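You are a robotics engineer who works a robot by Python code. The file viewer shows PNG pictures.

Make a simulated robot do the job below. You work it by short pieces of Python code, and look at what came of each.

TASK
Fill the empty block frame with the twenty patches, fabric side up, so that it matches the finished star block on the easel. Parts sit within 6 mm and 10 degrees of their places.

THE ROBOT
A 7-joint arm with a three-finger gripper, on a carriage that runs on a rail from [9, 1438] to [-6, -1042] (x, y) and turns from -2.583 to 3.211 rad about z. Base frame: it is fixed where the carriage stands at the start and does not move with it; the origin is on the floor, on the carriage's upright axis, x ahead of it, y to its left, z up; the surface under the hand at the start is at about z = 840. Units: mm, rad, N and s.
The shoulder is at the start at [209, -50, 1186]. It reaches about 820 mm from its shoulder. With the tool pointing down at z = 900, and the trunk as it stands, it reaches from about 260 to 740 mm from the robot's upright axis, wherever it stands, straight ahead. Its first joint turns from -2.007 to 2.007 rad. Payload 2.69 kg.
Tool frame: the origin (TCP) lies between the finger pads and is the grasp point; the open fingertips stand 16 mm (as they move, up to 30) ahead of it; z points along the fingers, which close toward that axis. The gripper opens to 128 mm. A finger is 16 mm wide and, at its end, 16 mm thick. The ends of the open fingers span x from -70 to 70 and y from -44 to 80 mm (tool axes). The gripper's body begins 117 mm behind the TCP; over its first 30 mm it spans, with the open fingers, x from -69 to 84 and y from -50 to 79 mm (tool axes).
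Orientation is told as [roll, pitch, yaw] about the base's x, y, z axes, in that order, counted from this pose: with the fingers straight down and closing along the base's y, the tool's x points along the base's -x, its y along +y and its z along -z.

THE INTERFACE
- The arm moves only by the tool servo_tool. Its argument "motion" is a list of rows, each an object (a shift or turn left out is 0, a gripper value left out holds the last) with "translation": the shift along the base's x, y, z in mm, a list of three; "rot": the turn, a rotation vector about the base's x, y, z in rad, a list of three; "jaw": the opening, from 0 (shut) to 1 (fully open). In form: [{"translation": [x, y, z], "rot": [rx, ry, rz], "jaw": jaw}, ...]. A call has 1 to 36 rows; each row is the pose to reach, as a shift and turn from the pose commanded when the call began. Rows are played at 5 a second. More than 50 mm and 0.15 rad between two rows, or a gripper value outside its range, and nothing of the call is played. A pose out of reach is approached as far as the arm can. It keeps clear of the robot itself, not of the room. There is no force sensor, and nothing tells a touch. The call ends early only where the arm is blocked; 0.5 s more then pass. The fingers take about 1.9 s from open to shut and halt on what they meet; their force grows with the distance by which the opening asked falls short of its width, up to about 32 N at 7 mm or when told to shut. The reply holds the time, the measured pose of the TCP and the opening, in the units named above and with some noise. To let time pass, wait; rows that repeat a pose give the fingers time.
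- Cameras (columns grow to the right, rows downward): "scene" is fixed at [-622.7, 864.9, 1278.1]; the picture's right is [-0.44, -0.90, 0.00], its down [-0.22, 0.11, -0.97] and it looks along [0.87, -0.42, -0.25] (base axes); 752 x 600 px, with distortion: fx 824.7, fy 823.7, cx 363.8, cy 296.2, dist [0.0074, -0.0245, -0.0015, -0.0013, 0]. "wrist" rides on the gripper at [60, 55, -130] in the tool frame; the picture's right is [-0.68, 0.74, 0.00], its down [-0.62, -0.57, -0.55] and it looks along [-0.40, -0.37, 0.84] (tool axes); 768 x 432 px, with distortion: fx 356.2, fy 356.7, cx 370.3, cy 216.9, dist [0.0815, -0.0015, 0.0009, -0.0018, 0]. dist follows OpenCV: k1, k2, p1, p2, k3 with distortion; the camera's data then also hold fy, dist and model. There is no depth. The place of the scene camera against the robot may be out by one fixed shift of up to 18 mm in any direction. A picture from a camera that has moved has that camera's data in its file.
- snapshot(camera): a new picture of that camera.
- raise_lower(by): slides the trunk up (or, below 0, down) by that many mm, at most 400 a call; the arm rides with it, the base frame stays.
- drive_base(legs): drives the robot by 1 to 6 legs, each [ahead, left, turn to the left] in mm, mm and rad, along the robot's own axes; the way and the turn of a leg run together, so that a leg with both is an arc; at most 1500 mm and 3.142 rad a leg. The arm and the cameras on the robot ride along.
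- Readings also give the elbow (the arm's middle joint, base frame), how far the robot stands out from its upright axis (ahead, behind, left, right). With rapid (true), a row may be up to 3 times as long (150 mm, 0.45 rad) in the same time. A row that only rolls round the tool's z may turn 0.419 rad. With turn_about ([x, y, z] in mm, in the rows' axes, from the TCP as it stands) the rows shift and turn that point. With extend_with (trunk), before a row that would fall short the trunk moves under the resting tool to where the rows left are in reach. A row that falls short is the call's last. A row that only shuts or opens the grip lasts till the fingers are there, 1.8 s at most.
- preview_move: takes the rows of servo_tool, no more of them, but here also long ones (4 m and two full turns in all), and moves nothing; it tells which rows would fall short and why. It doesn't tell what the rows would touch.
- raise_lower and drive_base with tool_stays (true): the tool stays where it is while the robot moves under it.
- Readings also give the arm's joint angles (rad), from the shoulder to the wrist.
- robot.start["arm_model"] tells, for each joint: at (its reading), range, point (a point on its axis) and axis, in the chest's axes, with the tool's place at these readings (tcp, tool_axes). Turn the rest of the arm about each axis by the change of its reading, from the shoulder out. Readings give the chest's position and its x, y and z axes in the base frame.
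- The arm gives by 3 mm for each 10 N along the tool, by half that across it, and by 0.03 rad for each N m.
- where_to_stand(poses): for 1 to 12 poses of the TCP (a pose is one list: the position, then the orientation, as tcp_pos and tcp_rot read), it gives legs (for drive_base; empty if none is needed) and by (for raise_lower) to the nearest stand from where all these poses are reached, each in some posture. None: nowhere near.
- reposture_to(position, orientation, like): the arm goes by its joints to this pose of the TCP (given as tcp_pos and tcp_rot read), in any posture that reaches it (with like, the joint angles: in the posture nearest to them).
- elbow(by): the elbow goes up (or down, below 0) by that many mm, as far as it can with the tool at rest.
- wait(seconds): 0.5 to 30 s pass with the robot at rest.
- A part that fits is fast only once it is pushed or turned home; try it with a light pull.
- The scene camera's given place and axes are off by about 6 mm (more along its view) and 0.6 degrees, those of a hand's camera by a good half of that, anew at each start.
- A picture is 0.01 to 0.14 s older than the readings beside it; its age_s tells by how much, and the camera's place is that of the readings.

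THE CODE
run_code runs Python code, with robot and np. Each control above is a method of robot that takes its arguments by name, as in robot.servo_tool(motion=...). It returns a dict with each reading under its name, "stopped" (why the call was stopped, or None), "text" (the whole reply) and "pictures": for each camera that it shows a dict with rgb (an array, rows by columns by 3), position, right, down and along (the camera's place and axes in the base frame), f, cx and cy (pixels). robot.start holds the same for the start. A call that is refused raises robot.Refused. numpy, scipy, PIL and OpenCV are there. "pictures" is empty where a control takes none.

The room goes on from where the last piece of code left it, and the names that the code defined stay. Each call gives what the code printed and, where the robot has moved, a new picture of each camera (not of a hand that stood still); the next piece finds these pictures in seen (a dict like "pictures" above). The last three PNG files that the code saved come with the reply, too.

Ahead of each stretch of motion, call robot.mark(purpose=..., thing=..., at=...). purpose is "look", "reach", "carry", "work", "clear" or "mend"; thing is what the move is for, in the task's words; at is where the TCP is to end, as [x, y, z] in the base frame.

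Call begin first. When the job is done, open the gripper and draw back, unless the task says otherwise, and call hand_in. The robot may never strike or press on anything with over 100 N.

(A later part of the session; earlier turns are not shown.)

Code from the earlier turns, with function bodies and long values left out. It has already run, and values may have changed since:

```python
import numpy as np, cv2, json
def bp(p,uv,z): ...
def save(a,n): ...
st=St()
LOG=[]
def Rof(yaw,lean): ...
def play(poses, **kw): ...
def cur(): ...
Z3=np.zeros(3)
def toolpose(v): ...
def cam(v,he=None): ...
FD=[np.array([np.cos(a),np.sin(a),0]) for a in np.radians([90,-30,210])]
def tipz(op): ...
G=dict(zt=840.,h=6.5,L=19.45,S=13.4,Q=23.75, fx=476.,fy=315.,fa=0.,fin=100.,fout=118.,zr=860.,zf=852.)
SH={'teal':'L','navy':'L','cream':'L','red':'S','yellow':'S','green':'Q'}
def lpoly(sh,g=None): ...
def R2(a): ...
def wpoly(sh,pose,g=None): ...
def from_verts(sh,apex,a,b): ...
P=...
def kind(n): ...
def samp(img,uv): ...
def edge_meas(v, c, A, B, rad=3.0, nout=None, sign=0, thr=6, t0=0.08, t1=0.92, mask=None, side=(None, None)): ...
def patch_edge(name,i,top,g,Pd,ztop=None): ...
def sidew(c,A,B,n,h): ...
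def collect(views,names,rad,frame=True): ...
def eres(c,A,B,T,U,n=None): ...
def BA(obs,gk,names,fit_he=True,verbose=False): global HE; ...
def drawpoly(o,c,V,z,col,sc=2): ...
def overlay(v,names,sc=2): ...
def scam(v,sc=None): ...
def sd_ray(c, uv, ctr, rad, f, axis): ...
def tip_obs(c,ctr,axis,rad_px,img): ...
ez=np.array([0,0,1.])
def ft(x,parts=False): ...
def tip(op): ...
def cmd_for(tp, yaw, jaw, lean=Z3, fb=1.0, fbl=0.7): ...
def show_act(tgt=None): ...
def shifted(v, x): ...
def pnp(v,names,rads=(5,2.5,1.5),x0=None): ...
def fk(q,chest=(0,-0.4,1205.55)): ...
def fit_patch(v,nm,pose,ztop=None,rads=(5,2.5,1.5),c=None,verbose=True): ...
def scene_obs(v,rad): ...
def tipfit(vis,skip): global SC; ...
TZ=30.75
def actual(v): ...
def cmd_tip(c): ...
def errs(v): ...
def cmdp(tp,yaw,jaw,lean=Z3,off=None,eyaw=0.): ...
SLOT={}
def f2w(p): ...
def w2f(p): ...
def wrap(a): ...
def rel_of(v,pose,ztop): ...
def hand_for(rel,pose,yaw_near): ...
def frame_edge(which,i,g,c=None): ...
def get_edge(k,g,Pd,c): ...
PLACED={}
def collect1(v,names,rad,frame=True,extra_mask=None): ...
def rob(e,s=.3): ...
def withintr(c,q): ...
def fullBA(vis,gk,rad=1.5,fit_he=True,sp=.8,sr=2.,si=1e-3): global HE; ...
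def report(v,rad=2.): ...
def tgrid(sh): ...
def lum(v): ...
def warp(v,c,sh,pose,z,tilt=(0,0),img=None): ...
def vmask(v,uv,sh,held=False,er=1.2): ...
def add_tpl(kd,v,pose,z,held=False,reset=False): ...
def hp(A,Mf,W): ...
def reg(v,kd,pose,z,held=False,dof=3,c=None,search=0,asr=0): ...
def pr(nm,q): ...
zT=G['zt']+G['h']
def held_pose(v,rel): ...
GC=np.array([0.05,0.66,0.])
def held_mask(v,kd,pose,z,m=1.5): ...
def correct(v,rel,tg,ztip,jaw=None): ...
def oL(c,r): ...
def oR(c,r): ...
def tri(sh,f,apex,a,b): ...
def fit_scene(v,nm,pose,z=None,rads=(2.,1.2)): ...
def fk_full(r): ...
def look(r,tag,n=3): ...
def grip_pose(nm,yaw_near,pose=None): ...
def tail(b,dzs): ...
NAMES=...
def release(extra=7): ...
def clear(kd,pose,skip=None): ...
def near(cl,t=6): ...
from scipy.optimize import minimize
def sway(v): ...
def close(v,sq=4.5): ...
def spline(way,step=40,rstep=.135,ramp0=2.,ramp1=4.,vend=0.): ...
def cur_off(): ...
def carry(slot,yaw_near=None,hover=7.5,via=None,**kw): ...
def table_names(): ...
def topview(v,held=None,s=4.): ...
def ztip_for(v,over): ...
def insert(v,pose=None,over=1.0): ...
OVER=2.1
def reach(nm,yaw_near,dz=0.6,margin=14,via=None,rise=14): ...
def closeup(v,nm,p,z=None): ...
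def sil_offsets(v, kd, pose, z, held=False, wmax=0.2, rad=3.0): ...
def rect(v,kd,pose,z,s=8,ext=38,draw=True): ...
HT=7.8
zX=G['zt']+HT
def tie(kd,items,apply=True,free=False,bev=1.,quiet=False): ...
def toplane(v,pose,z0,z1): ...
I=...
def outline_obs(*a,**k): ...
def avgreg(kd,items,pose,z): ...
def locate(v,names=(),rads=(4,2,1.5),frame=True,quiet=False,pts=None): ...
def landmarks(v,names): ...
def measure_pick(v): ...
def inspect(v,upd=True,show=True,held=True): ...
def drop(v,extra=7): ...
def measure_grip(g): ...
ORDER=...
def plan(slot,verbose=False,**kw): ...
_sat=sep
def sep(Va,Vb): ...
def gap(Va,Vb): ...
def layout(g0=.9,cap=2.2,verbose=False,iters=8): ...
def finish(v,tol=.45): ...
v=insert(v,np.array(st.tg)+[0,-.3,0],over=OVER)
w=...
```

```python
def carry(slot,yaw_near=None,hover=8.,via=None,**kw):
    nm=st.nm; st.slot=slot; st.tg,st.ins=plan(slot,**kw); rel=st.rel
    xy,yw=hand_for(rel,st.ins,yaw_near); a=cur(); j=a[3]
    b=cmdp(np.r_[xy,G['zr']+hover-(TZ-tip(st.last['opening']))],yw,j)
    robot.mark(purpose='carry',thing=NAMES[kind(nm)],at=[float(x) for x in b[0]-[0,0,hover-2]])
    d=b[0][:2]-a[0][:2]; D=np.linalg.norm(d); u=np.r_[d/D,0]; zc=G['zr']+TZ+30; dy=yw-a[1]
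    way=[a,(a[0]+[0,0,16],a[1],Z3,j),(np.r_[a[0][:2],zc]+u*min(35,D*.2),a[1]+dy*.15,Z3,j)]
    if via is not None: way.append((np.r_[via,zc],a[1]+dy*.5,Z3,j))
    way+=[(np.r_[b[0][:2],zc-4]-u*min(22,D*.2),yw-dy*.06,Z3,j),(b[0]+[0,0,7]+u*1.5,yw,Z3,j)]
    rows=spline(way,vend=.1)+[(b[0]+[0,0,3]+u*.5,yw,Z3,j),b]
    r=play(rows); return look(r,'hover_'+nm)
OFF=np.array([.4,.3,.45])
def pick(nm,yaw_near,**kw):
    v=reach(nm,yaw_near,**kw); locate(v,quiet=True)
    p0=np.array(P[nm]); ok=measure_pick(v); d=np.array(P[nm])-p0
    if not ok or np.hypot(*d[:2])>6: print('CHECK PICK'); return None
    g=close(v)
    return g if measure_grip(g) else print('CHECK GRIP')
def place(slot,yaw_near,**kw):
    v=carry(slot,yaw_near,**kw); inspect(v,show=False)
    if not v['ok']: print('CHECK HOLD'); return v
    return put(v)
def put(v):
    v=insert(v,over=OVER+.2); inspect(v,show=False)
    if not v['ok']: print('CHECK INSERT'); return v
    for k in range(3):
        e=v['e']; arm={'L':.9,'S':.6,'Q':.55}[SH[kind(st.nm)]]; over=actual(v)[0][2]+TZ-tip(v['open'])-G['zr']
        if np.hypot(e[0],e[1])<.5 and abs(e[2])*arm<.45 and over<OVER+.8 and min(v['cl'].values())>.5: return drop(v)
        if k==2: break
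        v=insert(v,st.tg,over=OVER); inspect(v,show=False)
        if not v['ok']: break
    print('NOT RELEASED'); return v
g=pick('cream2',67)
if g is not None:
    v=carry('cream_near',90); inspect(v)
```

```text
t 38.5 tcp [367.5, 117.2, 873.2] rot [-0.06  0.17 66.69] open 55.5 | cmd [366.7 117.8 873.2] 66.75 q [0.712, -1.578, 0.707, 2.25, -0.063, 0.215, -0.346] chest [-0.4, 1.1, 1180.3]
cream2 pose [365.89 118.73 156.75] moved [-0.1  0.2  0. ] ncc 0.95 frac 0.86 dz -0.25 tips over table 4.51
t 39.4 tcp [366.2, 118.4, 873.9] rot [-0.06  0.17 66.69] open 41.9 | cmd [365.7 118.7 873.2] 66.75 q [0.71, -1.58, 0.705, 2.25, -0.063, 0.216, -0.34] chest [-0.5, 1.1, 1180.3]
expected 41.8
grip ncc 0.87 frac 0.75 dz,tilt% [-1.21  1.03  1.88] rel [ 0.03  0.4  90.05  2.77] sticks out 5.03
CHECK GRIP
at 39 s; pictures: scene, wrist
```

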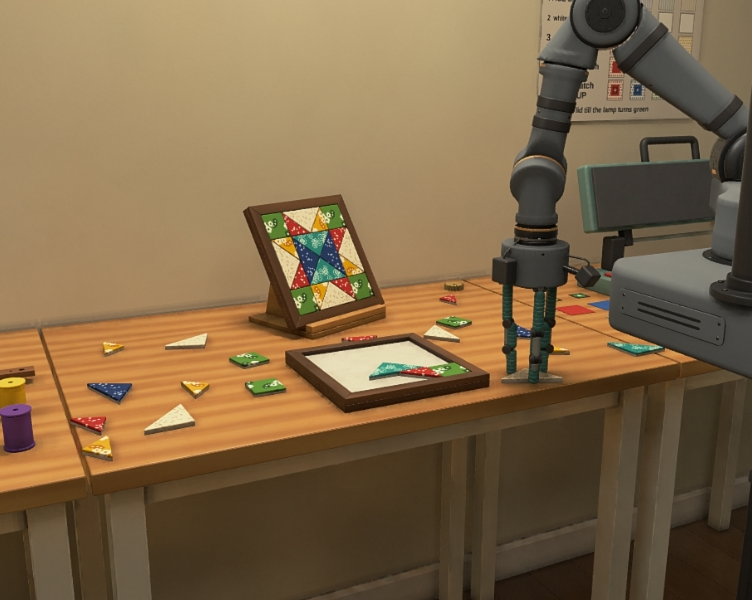

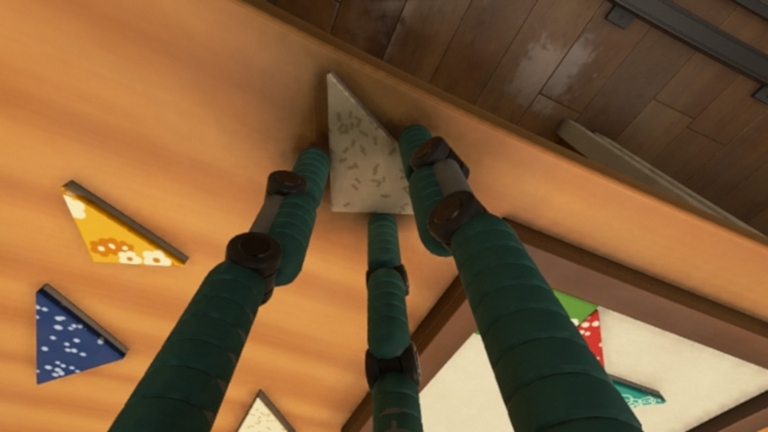

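```python
g=LOG[-1]; vp=LOG[-2]
HPS={'cream':3.}; _cur=[7]
def hp(A,Mf,W):
    s_=_cur[0]; return A-cv2.GaussianBlur(A*Mf,(0,0),s_)/(cv2.GaussianBlur(Mf,(0,0),s_)+1e-9)
_reg=reg; _vmask=vmask
def vmask(v,uv,sh,held=False,er=1.2): return _vmask(v,uv,sh,held,er+(.6 if _cur[0]<7 else 0))
def reg(v,kd,*a,**k):
    _cur[0]=HPS.get(kd,7)
    try: return _reg(v,kd,*a,**k)
    finally: _cur[0]=7
for w in (vp,g): pr('old',reg(w,'cream',P['cream2'],zX,held=True,dof=6))
locate(vp); locate(g)
for w in (vp,g): pr('old',reg(w,'cream',P['cream2'],zX,held=True,dof=6))
q=reg(vp,'cream',P['cream2'],zX,held=True); pr('',q)
save(np.hstack([rect(vp,'cream',q['pose'],zX,s=6,ext=54),rect(LOG[3],'cream',P['cream1'],zX,s=6,ext=54)])[160:520],'a.png')
```

```text
old (array([365.99, 118.77, 156.73,  -0.19,   0.37,  -0.3 ]), 'ncc', np.float64(0.97), 'frac', np.float64(0.83), 'sd', array([0.11, 0.06, 0.07, 0.25, 0.46, 0.42]))
old (array([365.62, 120.74, 156.86,   0.11,   0.56,   0.34]), 'ncc', np.float64(0.94), 'frac', np.float64(0.73), 'sd', array([0.19, 0.08, 0.12, 0.41, 0.75, 0.81]))
loc d [ 1.  -1.8 -0.2  0.1 -0.1 -1.6] sd [0.15 0.18 0.23] med 0.07 201 | tip [367.43 117.6  842.33] 66.74 [-0.16 -0.01] | act-cmd [ 1.32 -0.4  -0.14] -0.0
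loc d [ 0.6 -1.7 -0.5 -1.   0.  -0.9] sd [0.14 0.19 0.23] med 0.08 208 | tip [366.69 118.91 842.63] 66.72 [-0.16 -0.04] | act-cmd [1.6  0.01 0.18] -0.04
old (array([365.99, 118.77, 156.73,  -0.19,   0.37,  -0.3 ]), 'ncc', np.float64(0.97), 'frac', np.float64(0.83), 'sd', array([0.11, 0.06, 0.07, 0.25, 0.46, 0.42]))
old (array([366.25, 119.06, 156.81,  -0.35,   0.56,   0.23]), 'ncc', np.float64(0.94), 'frac', np.float64(0.73), 'sd', array([0.19, 0.08, 0.12, 0.41, 0.74, 0.8 ]))
 (array([365.9 , 118.73, 156.76]), 'ncc', np.float64(0.97), 'frac', np.float64(0.83), 'sd', array([0.02, 0.02, 0.05]))
at 39 s; pictures: a.png
```

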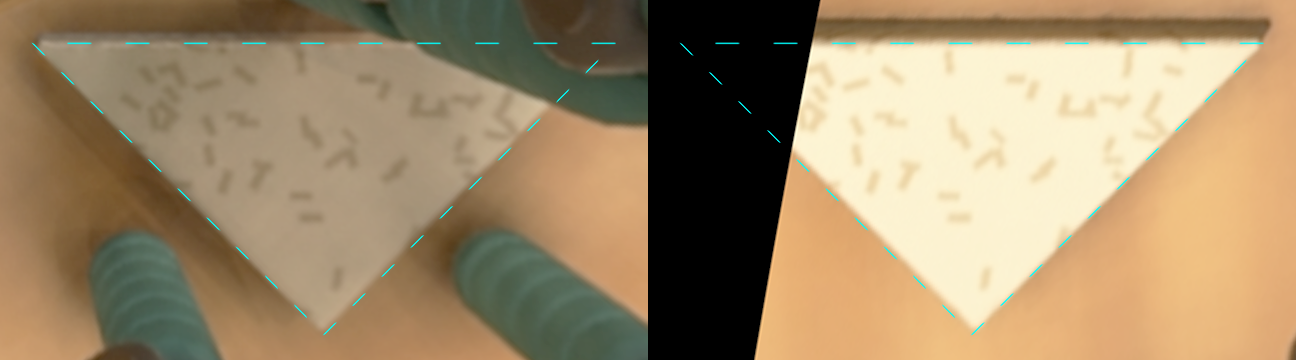

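```python
BIAS=np.array([.2,-1.6,-.35]); SPR=np.array([.9,1.,.3,1.2,1.2,1.5])
_look=look
def look(r,tag,n=3):
    v=_look(r,tag,n); v['prior'][:3]+=BIAS; v['dx']=v['prior'].copy(); v['noinner']=st.noinner; return v
_mg=measure_grip
def measure_grip(g):
    locate(g,quiet=True); return _mg(g)
if measure_grip(g):
    w=place('cream_near',90)
```

```text
grip ncc 0.94 frac 0.72 dz,tilt% [-0.3   0.57  0.22] rel [-0.14  0.56 90.05  3.31] sticks out 4.49
layout: gap 0.9 least insert room [('cream_near', 1.51), ('green_nearleft', 1.57), ('yellow_near', 1.67), ('green_farleft', 1.72)]
cream_near target off [-0.46 -0.25] {'wnear': 0.99, 'teal_near': 2.04, 'green_nearright': 2.49, 'red_near': 1.33} | insert off [0.52 0.78 0.  ] {'wnear': 1.51, 'teal_near': 1.51, 'green_nearright': 3.26, 'red_near': 1.51}
t 42.3 tcp [403.1, 315.8, 897.5] rot [-0.06 -0.11 90.01] open 41.9 | cmd [402.6 315.7 897.7] 89.91 q [0.239, -1.316, 0.845, 1.681, -0.187, 0.714, -0.675] chest [-0.4, 1.2, 1183.4]
loc d [-0.8  0.6  0.   0.7 -0.4  0.4] sd [0.09 0.07 0.1 ] med 0.12 255 | tip [401.81 316.76 866.67] 90.0 [ 0.07 -0.11] | act-cmd [-0.08  1.12 -0.23] 0.09
held slip [-0.03  0.01  0.03] ncc 0.94 frac 0.72 dz,tilt% [ 0.22  0.46 -0.11]
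  teal_near [-0.2  0.1 -0. ] 0.98/0.32; green_nearright [-0.1 -0.  -0.1] 0.99/0.87; red_near [-0.   0.  -0.1] 0.96/0.63
vs target [0.02 1.6  0.13] clear {'wnear': 0.9, 'teal_near': 2.01, 'green_nearright': 4.04, 'red_near': 2.5} tips over rim 7.32 bottom under rim -2.83
t 43.2 tcp [403.4, 315.5, 893.7] rot [-0.06 -0.11 90.01] open 41.9 | cmd [403.1 314.9 892.6] 89.78 q [0.244, -1.319, 0.853, 1.684, -0.182, 0.698, -0.674] chest [-0.3, 1.5, 1183.4]
loc d [-0.8  0.3 -0.7  0.4  0.5  0.3] sd [0.09 0.06 0.1 ] med 0.12 247 | tip [402.37 315.35 862.26] 89.97 [ 0.08 -0.1 ] | act-cmd [-0.03  0.53  0.38] 0.19
held slip [ 0.01  0.   -0.  ] ncc 0.94 frac 0.72 dz,tilt% [ 0.18  0.49 -0.04]
  teal_near [-0.2  0.1 -0.1] 0.98/0.34; green_nearright [-0.1 -0.  -0.1] 0.99/0.88; red_near [ 0.  -0.  -0.2] 0.96/0.56
vs target [0.58 0.2  0.1 ] clear {'wnear': 1.49, 'teal_near': 1.44, 'green_nearright': 2.64, 'red_near': 1.11} tips over rim 2.91 bottom under rim 1.58
t 43.6 tcp [403.6, 315.3, 892.8] rot [-0.11 -0.11 90.01] open 41.9 | cmd [402.5 314.7 891.8] 89.68 q [0.246, -1.325, 0.855, 1.688, -0.182, 0.691, -0.668] chest [-0.3, 1.4, 1183.4]
loc d [-0.6  0.  -0.5  0.   0.7 -0.7] sd [0.09 0.06 0.1 ] med 0.12 249 | tip [401.13 314.9  861.12] 89.98 [ 0.12 -0.14] | act-cmd [-0.68  0.27  0.05] 0.3
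held slip [-0.    0.    0.01] ncc 0.94 frac 0.72 dz,tilt% [0.11 0.59 0.07]
  teal_near [-0.2  0.1 -0.1] 0.98/0.35; green_nearright [-0.1 -0.  -0.1] 0.99/0.90; red_near [-0.  -0.  -0.1] 0.97/0.55
vs target [-0.66 -0.26  0.12] clear {'wnear': 0.23, 'teal_near': 2.68, 'green_nearright': 2.18, 'red_near': 1.69} tips over rim 1.77 bottom under rim 2.72
t 44.1 tcp [403.3, 314.9, 893.3] rot [-0.11 -0.06 89.5 ] open 41.9 | cmd [403.1 314.9 892.2] 89.56 q [0.244, -1.319, 0.853, 1.684, -0.182, 0.698, -0.665] chest [-0.3, 1.4, 1183.4]
loc d [-0.3 -0.2 -0.8 -0.4  0.1 -0.1] sd [0.09 0.06 0.1 ] med 0.12 249 | tip [402.39 315.07 862.25] 89.44 [ 0.08 -0.1 ] | act-cmd [-0.08  0.19  0.84] -0.12
held slip [ 0.01 -0.01 -0.03] ncc 0.95 frac 0.72 dz,tilt% [0.11 0.55 0.1 ]
  teal_near [-0.2  0.1 -0.1] 0.98/0.35; green_nearright [-0.1 -0.  -0.1] 0.99/0.89; red_near [-0.  -0.  -0.2] 0.97/0.55
vs target [ 0.61 -0.09 -0.45] clear {'wnear': 1.21, 'teal_near': 1.41, 'green_nearright': 2.55, 'red_near': 0.73} tips over rim 2.89 bottom under rim 1.59
NOT RELEASED
at 44 s; pictures: scene, wrist
```

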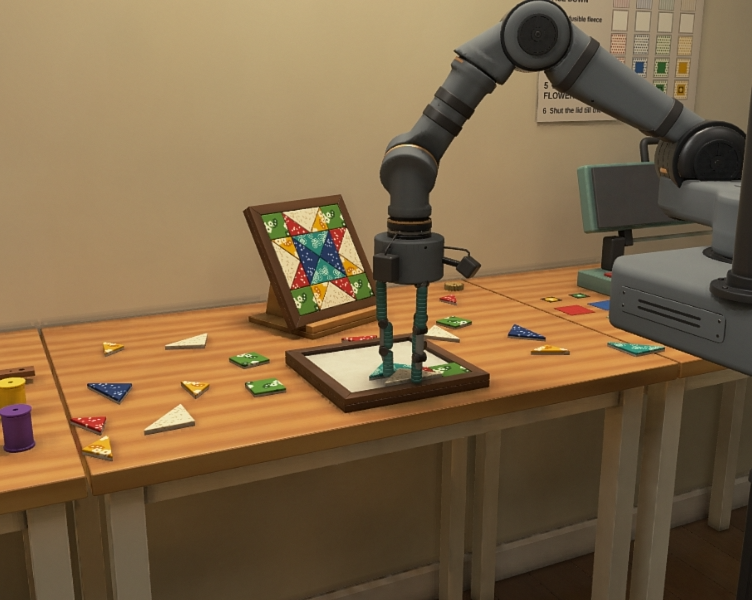

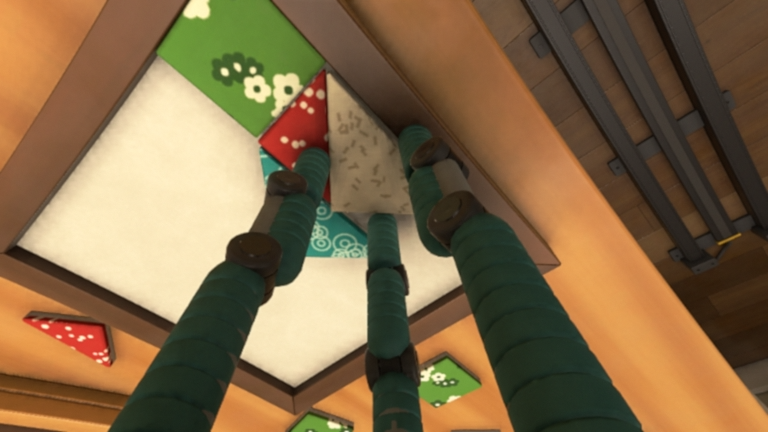

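```python
w=drop(w)
Q=np.array([x['q'] for x in LOG]); print(Q[[7,8,9,12,13,14,15]]); print(Q[-12:])
```

```text
t 44.7 tcp [403.4, 315.1, 893.2] rot [-0.11 -0.06 89.5 ] open 48.6 | cmd [403.1 314.9 892.2] 89.56 q [0.244, -1.319, 0.853, 1.684, -0.182, 0.698, -0.663] chest [-0.3, 1.4, 1183.4]
loc d [-0.2 -0.1 -0.8 -0.4  0.1  1. ] sd [0.08 0.06 0.09] med 0.11 258 | tip [402.5  315.3  862.21] 89.44 [ 0.09 -0.11] | act-cmd [0.02 0.42 0.81] -0.13
landed shift [ 0.2   0.43 -0.89] ncc 0.96 frac 0.78 | 6dof [ 0.09  0.32 -0.89] dz,tilt% [ 0.37  0.21 -0.04] ncc 0.96
clear {'wnear': 0.67, 'teal_near': 1.21, 'green_nearright': 3.31, 'red_near': 0.6}
[[-0.07  -0.843  0.864  1.775 -0.15   0.581 -0.808]
 [-0.068 -0.841  0.899  1.765 -0.14   0.552 -0.806]
 [-0.07  -0.841  0.899  1.763 -0.141  0.552 -0.812]
 [ 0.14  -1.086  0.752  2.103 -0.08   0.333 -1.525]
 [ 0.141 -1.086  0.771  2.1   -0.079  0.314 -1.522]
 [ 0.143 -1.089  0.771  2.105 -0.079  0.312 -1.518]
 [ 0.143 -1.089  0.773  2.107 -0.075  0.311 -1.522]]
[[ 0.333 -1.342  0.808  1.744 -0.176  0.684  0.04 ]
 [ 0.333 -1.342  0.826  1.74  -0.171  0.667  0.045]
 [ 0.337 -1.344  0.826  1.744 -0.171  0.663  0.052]
 [ 0.335 -1.34   0.826  1.74  -0.171  0.668  0.051]
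 [ 0.333 -1.34   0.826  1.74  -0.171  0.668  0.051]
 [ 0.712 -1.578  0.707  2.25  -0.063  0.215 -0.346]
 [ 0.71  -1.58   0.705  2.25  -0.063  0.216 -0.34 ]
 [ 0.239 -1.316  0.845  1.681 -0.187  0.714 -0.675]
 [ 0.244 -1.319  0.853  1.684 -0.182  0.698 -0.674]
 [ 0.246 -1.325  0.855  1.688 -0.182  0.691 -0.668]
 [ 0.244 -1.319  0.853  1.684 -0.182  0.698 -0.665]
 [ 0.244 -1.319  0.853  1.684 -0.182  0.698 -0.663]]
at 45 s; pictures: scene, wrist, a.png
```

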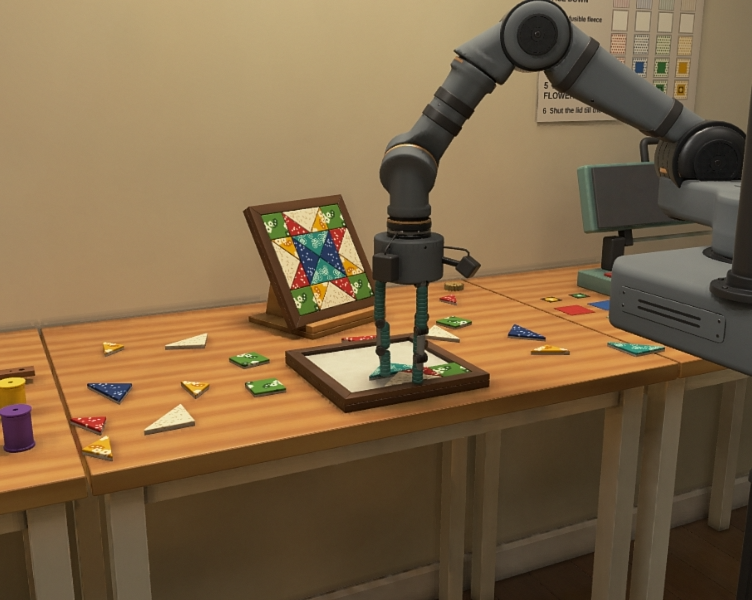

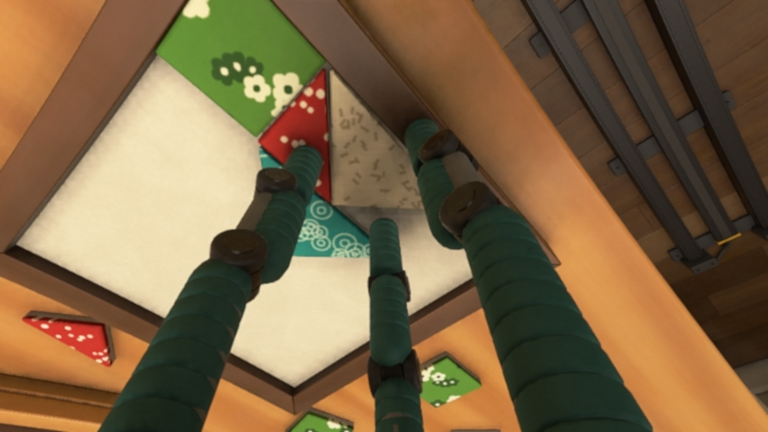

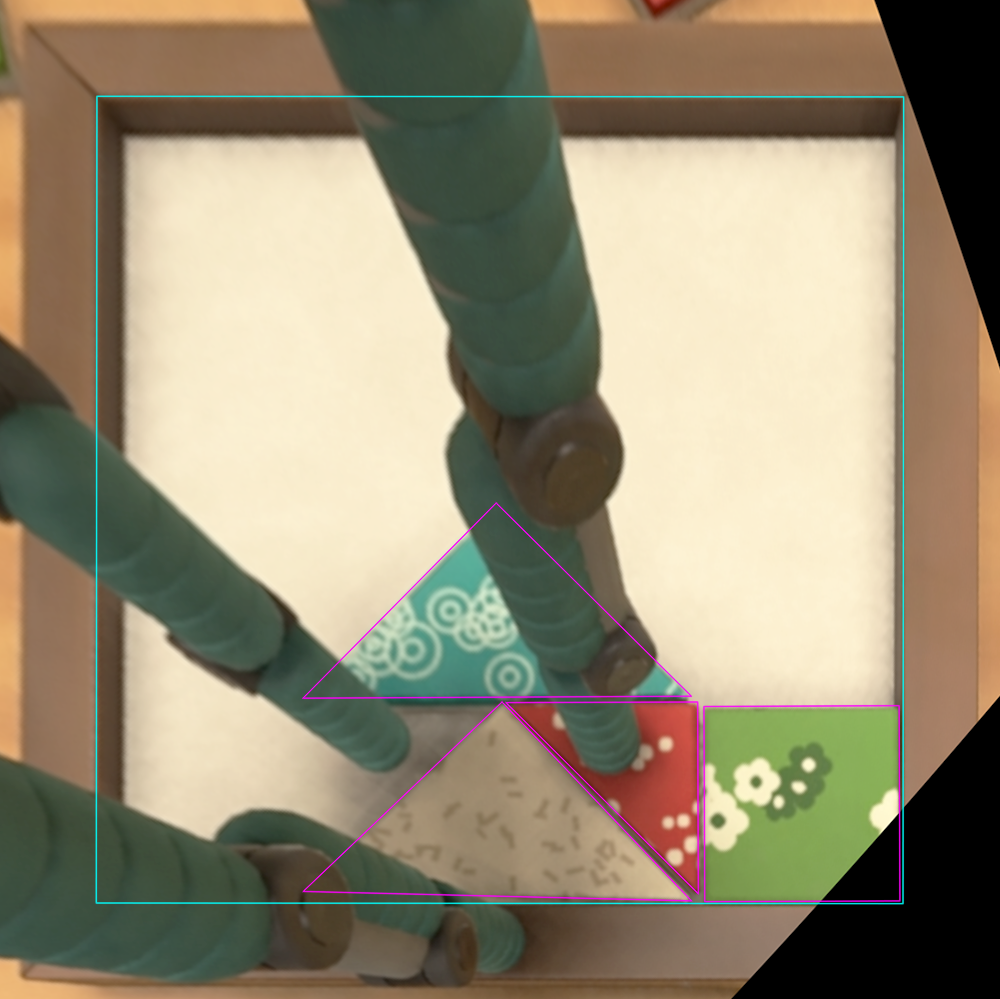

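```python
tags=[x['tag'] for x in LOG]; ic=tags.index('at_cream2'); ir=tags.index('at_red3'); ig=tags.index('at_green1')
for i in (ir,ig): 
    LOG[i]['prior']=LOG[i]['prior']+np.r_[BIAS,0,0,0]; locate(LOG[i],pts=landmarks(LOG[i],['cream1','cream2']) if False else None)
vc=LOG[ic]
py=fit_patch(shifted(vc,vc['dx']),'yellow1',P['yellow1']); pn=fit_patch(shifted(vc,vc['dx']),'navy1',P['navy1'])
add_tpl('yellow',vc,toplane(vc,py,zT,zX),zX,reset=True); add_tpl('navy',LOG[1],toplane(LOG[1],P['navy1'],zT,zX),zX,reset=True)
add_tpl('navy',LOG[0],reg(LOG[0],'navy',P['navy1'],zX,search=2)['pose'],zX)
I['yellow']=[(LOG[i],py,zX,False) for i in (ic,ic+1,ir,ir+1)]; I['navy']=[(LOG[i],P['navy1'],zX,False) for i in (0,1,ic,ic+1)]
for kd in ('yellow','navy'): tie(kd,I[kd],bev=1.2); tie(kd,I[kd],bev=1.2,quiet=True)
P['yellow1']=avgreg('yellow',[ic,ic+1,ir],py,zX); P['navy1']=avgreg('navy',[0,1,ic],P['navy1'],zX)
save(np.vstack([np.hstack([rect(LOG[i],'yellow',reg(LOG[i],'yellow',py,zX,search=2)['pose'],zX,s=6,ext=54)[200:480] for i in (ic,ir)]),np.hstack([rect(LOG[i],'navy',reg(LOG[i],'navy',pn,zX,search=2)['pose'],zX,s=6,ext=54)[160:520] for i in (ic,1)])]),'a.png')
```

```text
loc d [-0.  -0.5 -0.1 -0.3  0.5 -0.4] sd [0.9  0.6  0.27] med 0.12 42 | tip [356.71 -20.12 842.65] 137.34 [-0.06  0.02] | act-cmd [ 0.53 -0.19  0.33] 0.09
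loc d [0. 0. 0. 0. 0. 0.] sd [0.9 1.  0.3] med 0.0 7 | tip [510.11 -84.33 841.74] 29.42 [-0.   -0.04] | act-cmd [0.84 0.19 0.29] -0.02
yellow1 [458.46   9.61 154.04] med 0.33 [(0, 46), (0, 48), (1, 28), (2, 27)]
navy1 [558.6   -5.45 -90.  ] med 0.13 [(0, 31), (1, 30), (2, 36)]
yellow dx,dy,da,dsize,bevel,h [-0.88  0.27 -0.1  -0.05  1.21  7.81] med 0.17
    [('at_cream2', 0, 1, -1.06, -0.02), ('at_cream2', 1, 0, 0.88, -0.46), ('at_cream2', 2, 0, 0.92, -0.01), ('grip_crea', 0, 1, -1.07, 0.02), ('grip_crea', 1, 0, 0.89, -0.41), ('grip_crea', 2, 0, 0.92, -0.08), ('at_red3', 1, 1, -0.38, 0.11), ('at_red3', 2, 0, 0.88, 0.05), ('grip_red3', 1, 1, -0.39, 0.13), ('grip_red3', 2, 0, 0.86, 0.05)]
yellow dx,dy,da,dsize,bevel,h [-0.03  0.03 -0.03 -0.06  1.21  7.81] med 0.18
navy dx,dy,da,dsize,bevel,h [ 0.08  0.16  0.07 -0.06  1.21  7.8 ] med 0.15
    [('start', 0, 0, 0.13, 0.11), ('start', 1, 0, 0.08, 0.2), ('way1', 0, 0, 0.09, 0.09), ('way1', 1, 0, 0.27, 0.22), ('at_cream2', 0, 0, 0.7, -0.08), ('at_cream2', 1, 0, 0.92, -0.13), ('at_cream2', 2, 1, -1.48, -0.06), ('grip_crea', 0, 0, 0.71, -0.02), ('grip_crea', 1, 0, 0.92, -0.08), ('grip_crea', 2, 1, -1.48, 0.02)]
navy dx,dy,da,dsize,bevel,h [ 0.01  0.01  0.02 -0.06  1.21  7.8 ] med 0.14
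[[458.5    9.23 153.91]
 [458.61   8.97 153.95]
 [457.42   8.78 153.78]]
[[558.69  -5.27 -90.04]
 [558.7   -5.27 -90.03]
 [559.12  -5.68 -90.02]]
at 45 s; pictures: a.png
```

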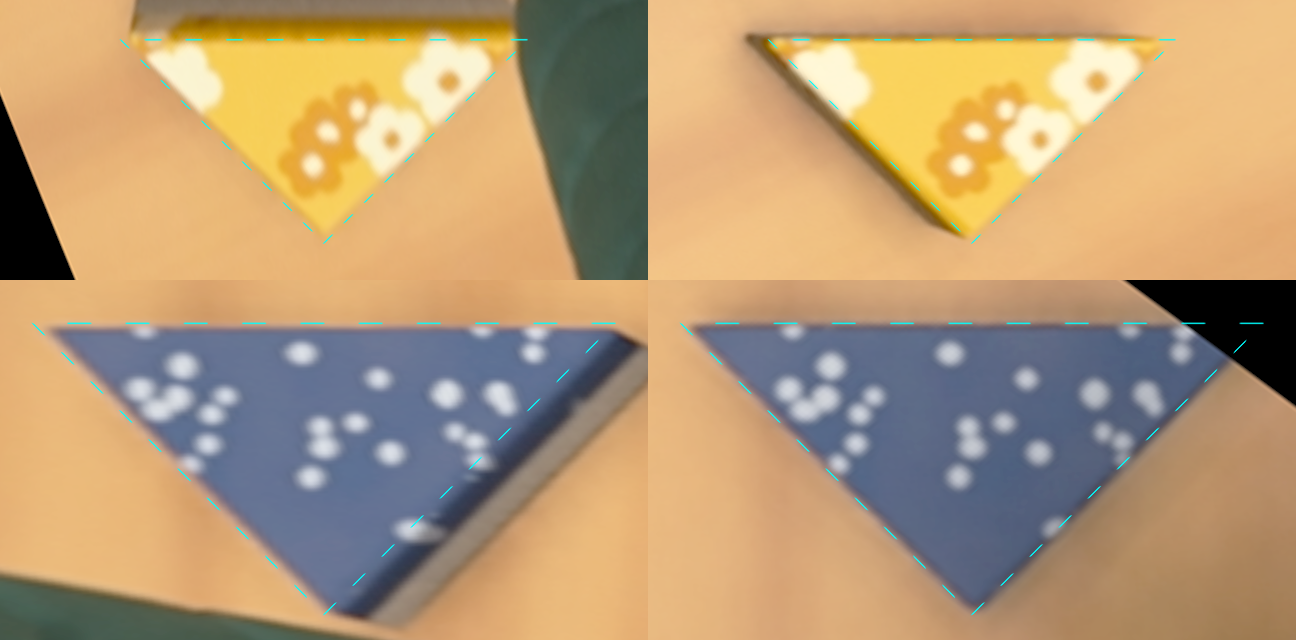

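```python
GH=4.6; OVER=2.0
_layout=layout
def layout(g0=.8,**k): return _layout(g0=g0,**k)
def good(v,tol):
    e=v['e']; arm={'L':.9,'S':.6,'Q':.55}[SH[kind(st.nm)]]; over=actual(v)[0][2]+TZ-tip(v['open'])-G['zr']
    return v['ok'] and np.hypot(e[0],e[1])<tol and abs(e[2])*arm<tol and G['zr']-v['hz']+HT>1.2 and min(v['cl'].values())>(.4 if tol<.7 else -.1)
def put(v):
    v=insert(v,over=OVER+.1); inspect(v,show=False)
    if not v['ok']: print('CHECK INSERT'); return v
    if good(v,.6): return drop(v)
    v=insert(v,st.tg,over=OVER); inspect(v,show=False)
    if good(v,1.): return drop(v)
    print('NOT RELEASED'); return v
_play=play
import io,contextlib
def play(poses,**kw):
    with contextlib.redirect_stdout(io.StringIO()) as f: r=_play(poses,**kw)
    if r['stopped'] or 'short' in r['text']: print(f.getvalue(),r['text'])
    print('t',r['t'],'open',r['opening'],'yaw',round(st.yaw,1),'j7',r['joint angles'][6],'chest z',r['chest position'][2]); return r
def do(nm,y1,slot,**kw):
    g=pick(nm,y1)
    if g is None: return None
    rot=wrap(f2w(SLOT[slot])[2]-P[nm][2])
    return place(slot,st.yaw+kw.pop('rot',rot),**kw)
w=do('yellow1',-56,'yellow_right')
```

```text
t 50.6 open 42.5 yaw -56.1 j7 1.306 chest z 1181.1
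yellow1 pose [458.75   8.91 153.91] moved [ 0.6 -0.1  0. ] ncc 0.95 frac 0.85 dz 0.51 tips over table 7.17
t 51.4 open 29.4 yaw -56.1 j7 1.304 chest z 1181.2
expected 29.4
grip ncc 0.94 frac 0.74 dz,tilt% [ 0.07 -0.25 -0.68] rel [  -0.2    -0.52 -150.47    3.67] sticks out 4.31
layout: gap 0.75 least insert room [('green_nearleft', 0.75), ('yellow_near', 1.66), ('green_farleft', 1.8), ('cream_far', 1.86)]
yellow_right target off [-0.88 -0.63] {'wright': 1.68, 'teal_near': 3.35, 'green_nearright': 1.08, 'red_near': 1.77} | insert off [1.55 0.49 0.  ] {'wright': 2.16, 'teal_near': 2.88, 'green_nearright': 2.64, 'red_near': 2.16}
t 57.9 open 29.4 yaw 105.4 j7 -1.114 chest z 1174.4
loc d [ 0.2  1.1 -0.2  1.8  0.1  1.1] sd [0.06 0.05 0.09] med 0.09 293 | tip [445.78 249.89 867.08] 105.47 [0.21 0.05] | act-cmd [ 0.51 -0.32  0.36] 0.05
held slip [ 0.01 -0.02  0.04] ncc 0.94 frac 0.74 dz,tilt% [-0.24 -0.04  1.22]
  green_nearright [ 0.2 -0.2  0. ] 0.99/0.80; cream_near [ 0.2 -0.3  0. ] 0.96/0.59
vs target [ 1.67 -0.15  0.09] clear {'wright': 1.51, 'teal_near': 3.54, 'green_nearright': 2.77, 'red_near': 2.67} tips over rim 7.91 bottom under rim -3.6
t 58.7 open 29.4 yaw 105.3 j7 -1.108 chest z 1174.5
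loc d [-0.1  0.4 -0.7  0.5  1.   0.8] sd [0.06 0.05 0.09] med 0.09 297 | tip [446.18 250.69 860.5 ] 105.49 [0.23 0.  ] | act-cmd [ 1.03 -0.15 -0.41] 0.16
held slip [0.   0.   0.06] ncc 0.94 frac 0.74 dz,tilt% [-0.04  0.05  0.94]
  green_nearright [ 0.1 -0.2 -0. ] 0.99/0.79; cream_near [ 0.2 -0.2  0. ] 0.96/0.58
vs target [2.07 0.65 0.18] clear {'wright': 2.29, 'teal_near': 2.84, 'green_nearright': 3.2, 'red_near': 2.51} tips over rim 1.33 bottom under rim 2.98
t 59.4 open 29.4 yaw 105.2 j7 -1.101 chest z 1174.5
loc d [-0.5  1.  -0.4  0.9  0.7  1.8] sd [0.06 0.05 0.09] med 0.08 292 | tip [443.98 250.59 861.6 ] 105.44 [ 0.22 -0.02] | act-cmd [0.9  0.39 0.02] 0.29
held slip [ 0.01  0.   -0.04] ncc 0.94 frac 0.74 dz,tilt% [-0.24  0.1   1.17]
  green_nearright [ 0.1 -0.1 -0. ] 0.99/0.76; cream_near [ 0.2 -0.2  0. ] 0.96/0.53
vs target [-0.12  0.55  0.09] clear {'wright': 2.2, 'teal_near': 2.82, 'green_nearright': 0.94, 'red_near': 1.24} tips over rim 2.43 bottom under rim 1.88
t 59.9 open 36.2 yaw 105.2 j7 -1.094 chest z 1174.5
loc d [-0.2  0.5 -0.5  0.8  0.9  0.4] sd [0.06 0.05 0.1 ] med 0.1 300 | tip [444.03 250.5  861.59] 104.96 [ 0.23 -0.  ] | act-cmd [0.95 0.31 0.  ] -0.19
landed shift [-0.07 -0.26  0.48] ncc 0.95 frac 0.83 | 6dof [-0.15 -0.41  0.58] dz,tilt% [ 0.34 -1.2  -0.28] ncc 0.948
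clear {'wright': 1.83, 'teal_near': 3.18, 'green_nearright': 0.91, 'red_near': 1.61}
at 60 s; pictures: scene, wrist, a.png
```

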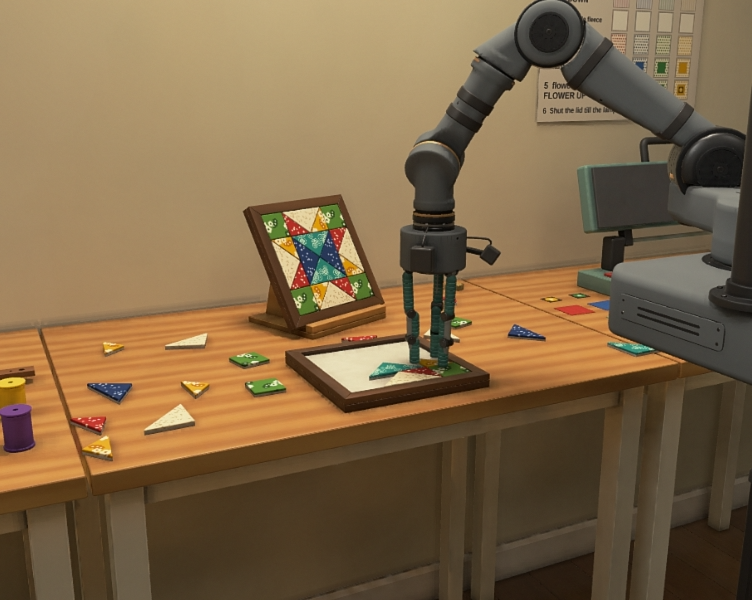

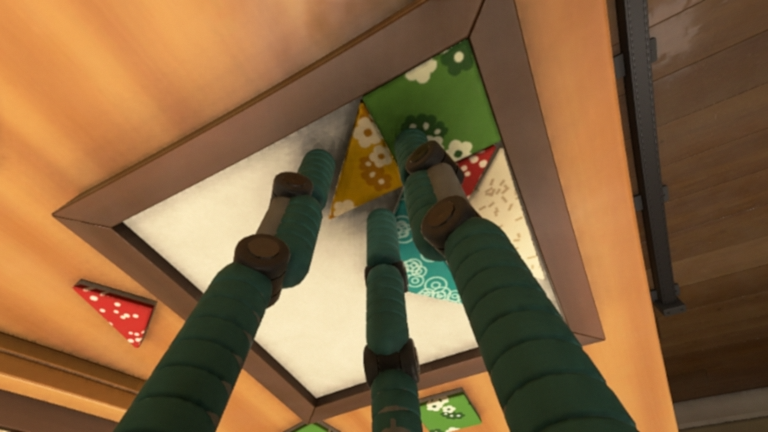

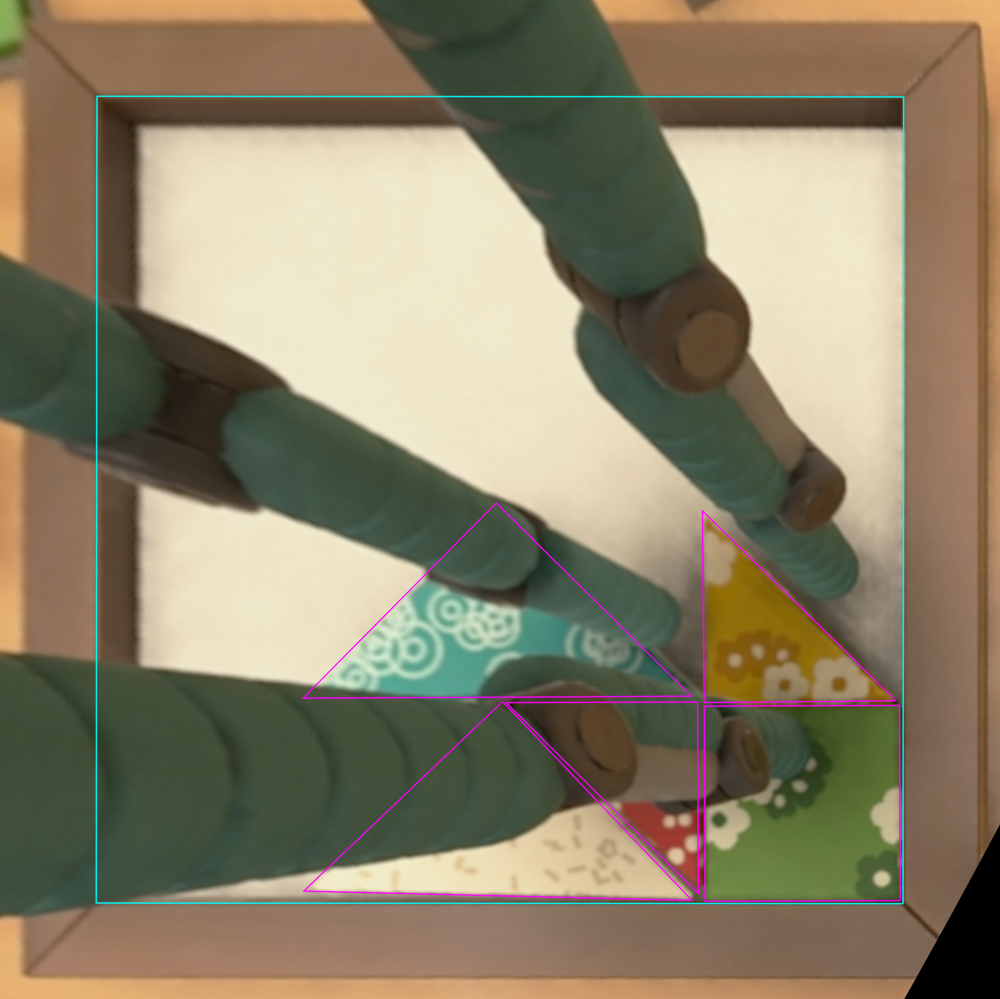

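```python
w=do('cream1',58,'cream_right')
```

```text
t 62.6 open 55.1 yaw 57.8 j7 -0.827 chest z 1174.5
cream1 pose [620.44 133.45 -92.32] moved [ 0.2 -1.  -0.1] ncc 0.97 frac 0.91 dz 0.5 tips over table 6.04
t 63.5 open 41.0 yaw 57.7 j7 -0.827 chest z 1174.5
expected 41.8
grip ncc 0.95 frac 0.85 dz,tilt% [-0.2   0.18 -0.54] rel [  -0.36   -0.45 -150.05    3.42] sticks out 4.38
layout: gap 0.76 least insert room [('green_nearleft', 0.76), ('yellow_near', 1.66), ('green_farleft', 1.73), ('cream_far', 1.76)]
cream_right target off [-0.24 -0.69] {'wright': 0.76, 'green_nearright': 2.49, 'yellow_right': 1.7} | insert off [1.97 1.38 0.  ] {'wright': 2.14, 'yellow_right': 2.14}
t 66.1 open 41.0 yaw 60.0 j7 -0.426 chest z 1174.8
loc d [-0.1  0.1 -0.6 -0.5 -0.9  0.1] sd [0.07 0.07 0.09] med 0.12 252 | tip [482.61 237.25 866.51] 59.86 [ 0.15 -0.03] | act-cmd [ 0.6   0.4  -0.39] -0.15
held slip [-0.05 -0.06  0.08] ncc 0.95 frac 0.85 dz,tilt% [-0.1   0.37 -0.01]
  teal_near [-0.1  0.   0. ] 0.98/0.98; green_nearright [-0.   0.1  0. ] 0.99/0.47; red_near [0.1 0.1 0.1] 0.99/0.89; cream_near [0. 0. 0.] 0.98/0.80; yellow_right [-0.1  0.2 -0. ] 0.92/0.64
vs target [ 2.12  1.41 -0.06] clear {'wright': 2.12, 'green_nearright': 4.59, 'yellow_right': 2.23} tips over rim 7.16 bottom under rim -2.78
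t 67.0 open 41.0 yaw 60.1 j7 -0.419 chest z 1174.8
loc d [-0.2  1.1 -0.7  0.1 -0.9  1.7] sd [0.07 0.06 0.09] med 0.12 251 | tip [481.83 237.77 862.74] 59.81 [ 0.14 -0.07] | act-cmd [-0.03  0.97  0.89] -0.25
held slip [-0.   -0.   -0.01] ncc 0.95 frac 0.86 dz,tilt% [-0.07  0.41  0.05]
  teal_near [-0.1  0.  -0. ] 0.98/0.98; green_nearright [-0.   0.1  0. ] 0.99/0.49; red_near [0.1 0.1 0. ] 0.99/0.90; cream_near [ 0.   0.1 -0. ] 0.98/0.82; yellow_right [-0.1  0.2 -0.1] 0.92/0.60
vs target [ 1.34  1.94 -0.11] clear {'wright': 2.61, 'green_nearright': 3.79, 'yellow_right': 1.3} tips over rim 3.39 bottom under rim 0.99
t 67.6 open 41.0 yaw 60.2 j7 -0.426 chest z 1174.8
loc d [-0.1  0.7 -0.6 -0.  -0.4  0.1] sd [0.06 0.06 0.09] med 0.12 244 | tip [480.73 235.97 860.81] 60.35 [ 0.17 -0.08] | act-cmd [0.2  1.1  0.34] 0.17
held slip [-0. -0.  0.] ncc 0.94 frac 0.86 dz,tilt% [-0.08  0.41 -0.02]
  teal_near [-0.1  0.  -0. ] 0.98/0.98; green_nearright [-0.   0.1 -0. ] 0.99/0.53; red_near [0.1 0.  0. ] 0.99/0.92; cream_near [0. 0. 0.] 0.98/0.85; yellow_right [-0.1  0.2 -0. ] 0.92/0.56
vs target [0.24 0.13 0.42] clear {'wright': 0.54, 'green_nearright': 2.91, 'yellow_right': 2.26} tips over rim 1.45 bottom under rim 2.93
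t 68.2 open 47.3 yaw 60.2 j7 -0.424 chest z 1174.8
loc d [ 0.3  1.2 -0.3  1.3 -1.2  0.6] sd [0.07 0.07 0.09] med 0.13 243 | tip [480.49 235.73 860.9 ] 60.29 [ 0.21 -0.08] | act-cmd [-0.03  0.86  0.44] 0.11
landed shift [-0.11  0.05 -0.68] ncc 0.96 frac 0.9 | 6dof [-0.34 -0.01 -0.71] dz,tilt% [ 0.46 -0.1  -0.65] ncc 0.964
clear {'wright': 0.72, 'green_nearright': 2.53, 'yellow_right': 1.57}
at 68 s; pictures: scene, wrist, a.png
```

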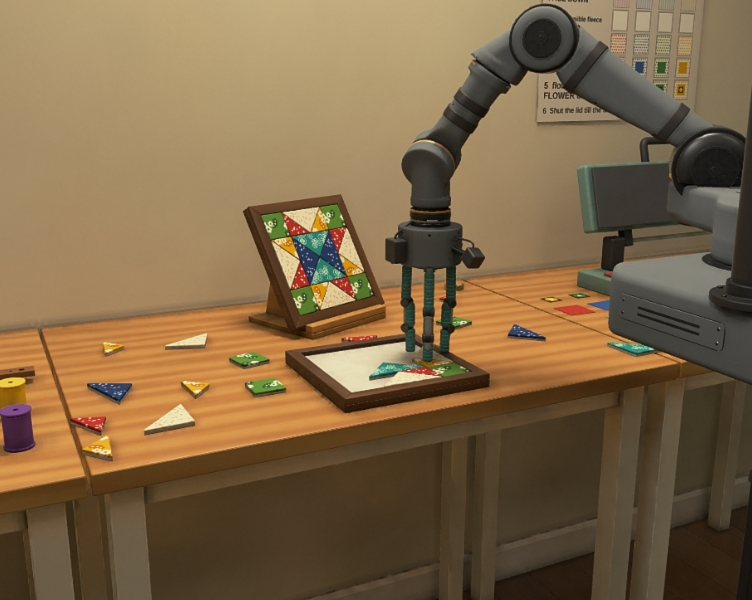

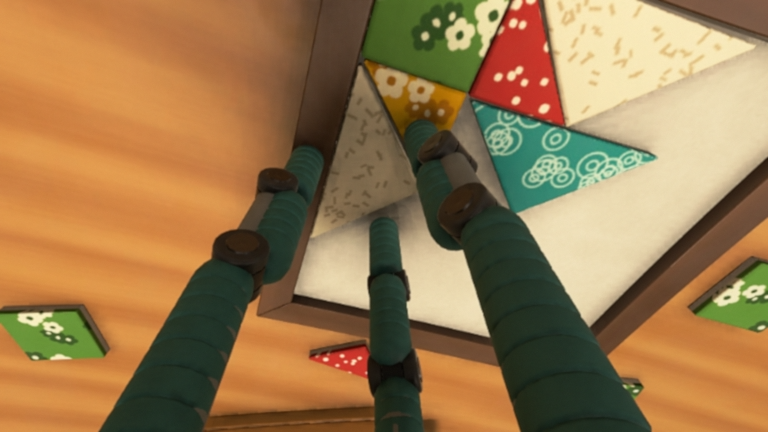

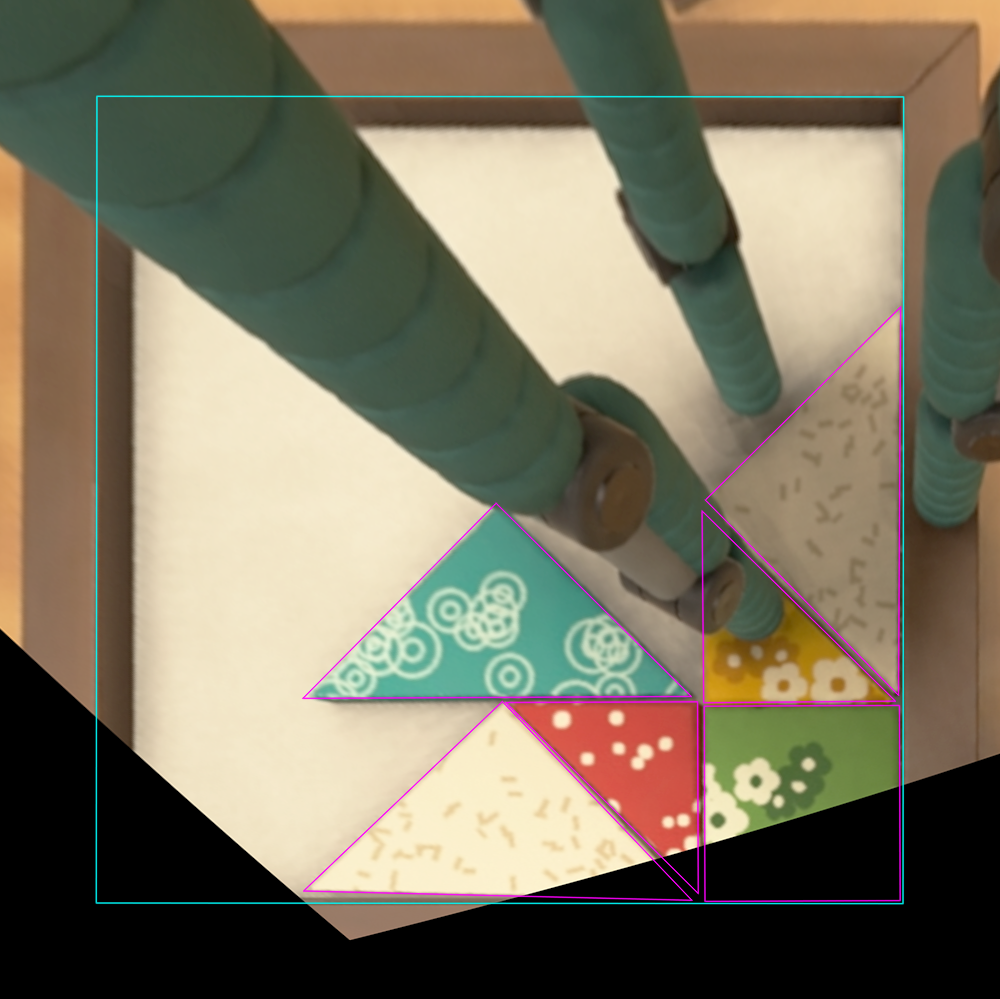

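```python
print('gear',bp(cam(shifted(LOG[0],LOG[0]['dx'])),[[506,290]],850).round(0))
def hook_pose(edge_pt,phi,lam,yaw,hrim,back,op,off=None):
    e=np.r_[R2(phi)@[1,0],0]; l=np.radians(lam); zt_=e*np.sin(l)-ez*np.cos(l); u=e*np.cos(l)+ez*np.sin(l); r_=op/2+8
    rim=np.r_[edge_pt,G['zt']+hrim]+e*(back+max(0,7.3-hrim)*np.tan(l))
    C=rim+u*(r_/2+8)+zt_*(TZ-tip(op)); lean=np.cross(-ez,e)*l
    return cmdp(C,yaw,op/128,lean=lean,off=off)
def far_edge(nm,i,along=None):
    V=wpoly(SH[kind(nm)],P[nm]); A,B=V[i],V[(i+1)%3]; t=(B-A)/np.linalg.norm(B-A); n=np.array([t[1],-t[0]]); c=V.mean(0)
    return A+t*((c-A)@t),np.degrees(np.arctan2(n[1],n[0])),V
for i in range(3): print(far_edge('red2',i)[:2])
ep,phi,V=far_edge('red2',1); print(V)
b=hook_pose(ep,phi,30,phi+30,4.2,6,12); print(b)
def preview(poses):
    Rc=Rof(st.yaw,st.lean); return robot.preview_move(motion=[{'translation':[float(a) for a in np.array(p)-st.pos],'rot':[float(a) for a in (Rof(y,l)*Rc.inv()).as_rotvec()],'jaw':float(j)} for p,y,l,j in poses])['text']
a=cur(); bh=(b[0]+[0,0,7],)+b[1:]
way=[a,(a[0]+[0,0,14],a[1],Z3,a[3]),(a[0]+[25,-30,32],a[1]-2,Z3,b[3]),(np.array([660,45,928]),b[1]+4,b[2]*.35,b[3]),(b[0]+[-25,0,42],b[1],b[2]*.95,b[3]),(b[0]+[0,0,20],)+b[1:],bh]
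rows=spline(way,ramp1=5.); rows=[(p,y,l,(a[3] if i<2 else b[3])) for i,(p,y,l,_) in enumerate(rows)]
e2=R2(phi)@[1,0]
dr=[hook_pose(ep-e2*s_,phi,30-18*s_/130,phi+30,4.2,0,12) for s_ in np.linspace(0,130,6)]
print(len(rows),preview(rows+[b]+dr))
```

```text
gear [[917. -85. 850.]]
(array([824.89570657, -30.9284948 ]), np.float64(-117.4245532837933))
(array([845.33222564, -16.0748286 ]), np.float64(17.575446716206752))
(array([825.27468506,  -5.66707982]), np.float64(107.57544671620668))
[[794.80939569 -15.31687162]
 [854.98201744 -46.54011797]
 [840.50732975  -0.84218392]]
(array([851.17350125, -14.97126291, 875.15532137]), np.float64(47.575446716206756), array([ 0.15810661, -0.49915727,  0.        ]), 0.09375)
17 every row is in reach
at 68 s; pictures: scene, wrist
```

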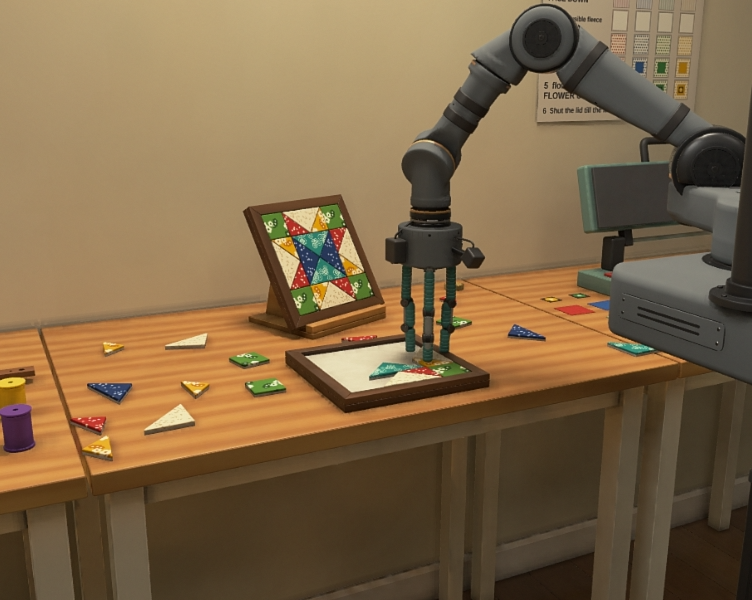

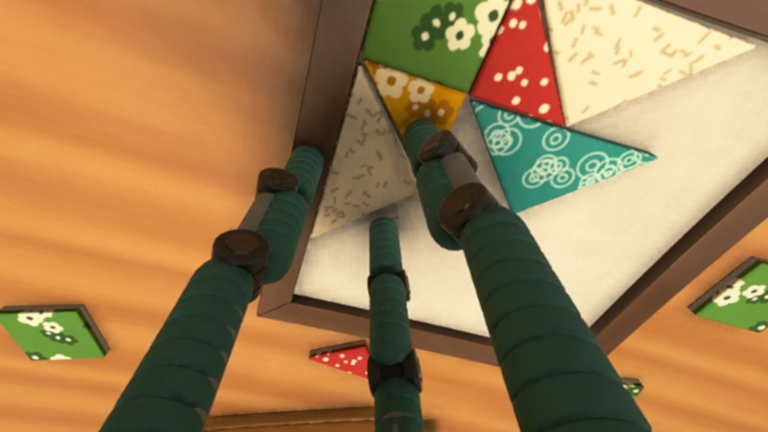

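```python
st.nm='red2'
robot.mark(purpose='reach',thing=NAMES['red'],at=[float(x) for x in b[0]])
r=play(rows); v=look(r,'hook_red2'); print(errs(v), r['chest position'], r['joint angles'])
q=reg(v,'red',P['red2'],zX,held=True,search=4,asr=2.5); pr('red2',q); pr('4',reg(v,'red',q['pose'],zX,held=True,dof=4))
def rims(v):
    Rt,t=toolpose(shifted(v,v['dx'])); out=[]
    for e in FD:
        c=t+Rt@(GC+e*(v['open']/2+8)+ez*tip(v['open'])); d=-ez+Rt[:,2]*Rt[2,2]; d/=np.linalg.norm(d)+1e-9; out.append(c+8*d-[0,0,G['zt']])
    return np.round(out,1)
print(rims(v)); closeup(v,'red2',q['pose'],zX)
```

```text
t 72.0 open 11.8 yaw 47.6 j7 -1.196 chest z 1174.8
(array([ 1.41348549, -0.15595239,  1.19555647]), np.float64(2.432879631795629), array([ 0.00833082,  0.0065763 , -0.04194744])) [-0.1, 0.4, 1174.8] [0.356, -0.353, 1.361, 0.677, 0.077, 0.719, -1.196]
red2 (array([ 832.58,  -20.93, -117.57]), 'ncc', np.float64(0.98), 'frac', np.float64(0.95), 'sd', array([0.03, 0.03, 0.1 ]))
4 (array([ 832.1 ,  -20.98, -117.56,    0.46]), 'ncc', np.float64(0.98), 'frac', np.float64(0.95), 'sd', array([0.18, 0.03, 0.09, 0.17]))
[[850.1  -2.7  12. ]
 [857.4 -25.6  12. ]
 [871.   -8.7  22.4]]
at 72 s; pictures: scene, wrist, a.png
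```

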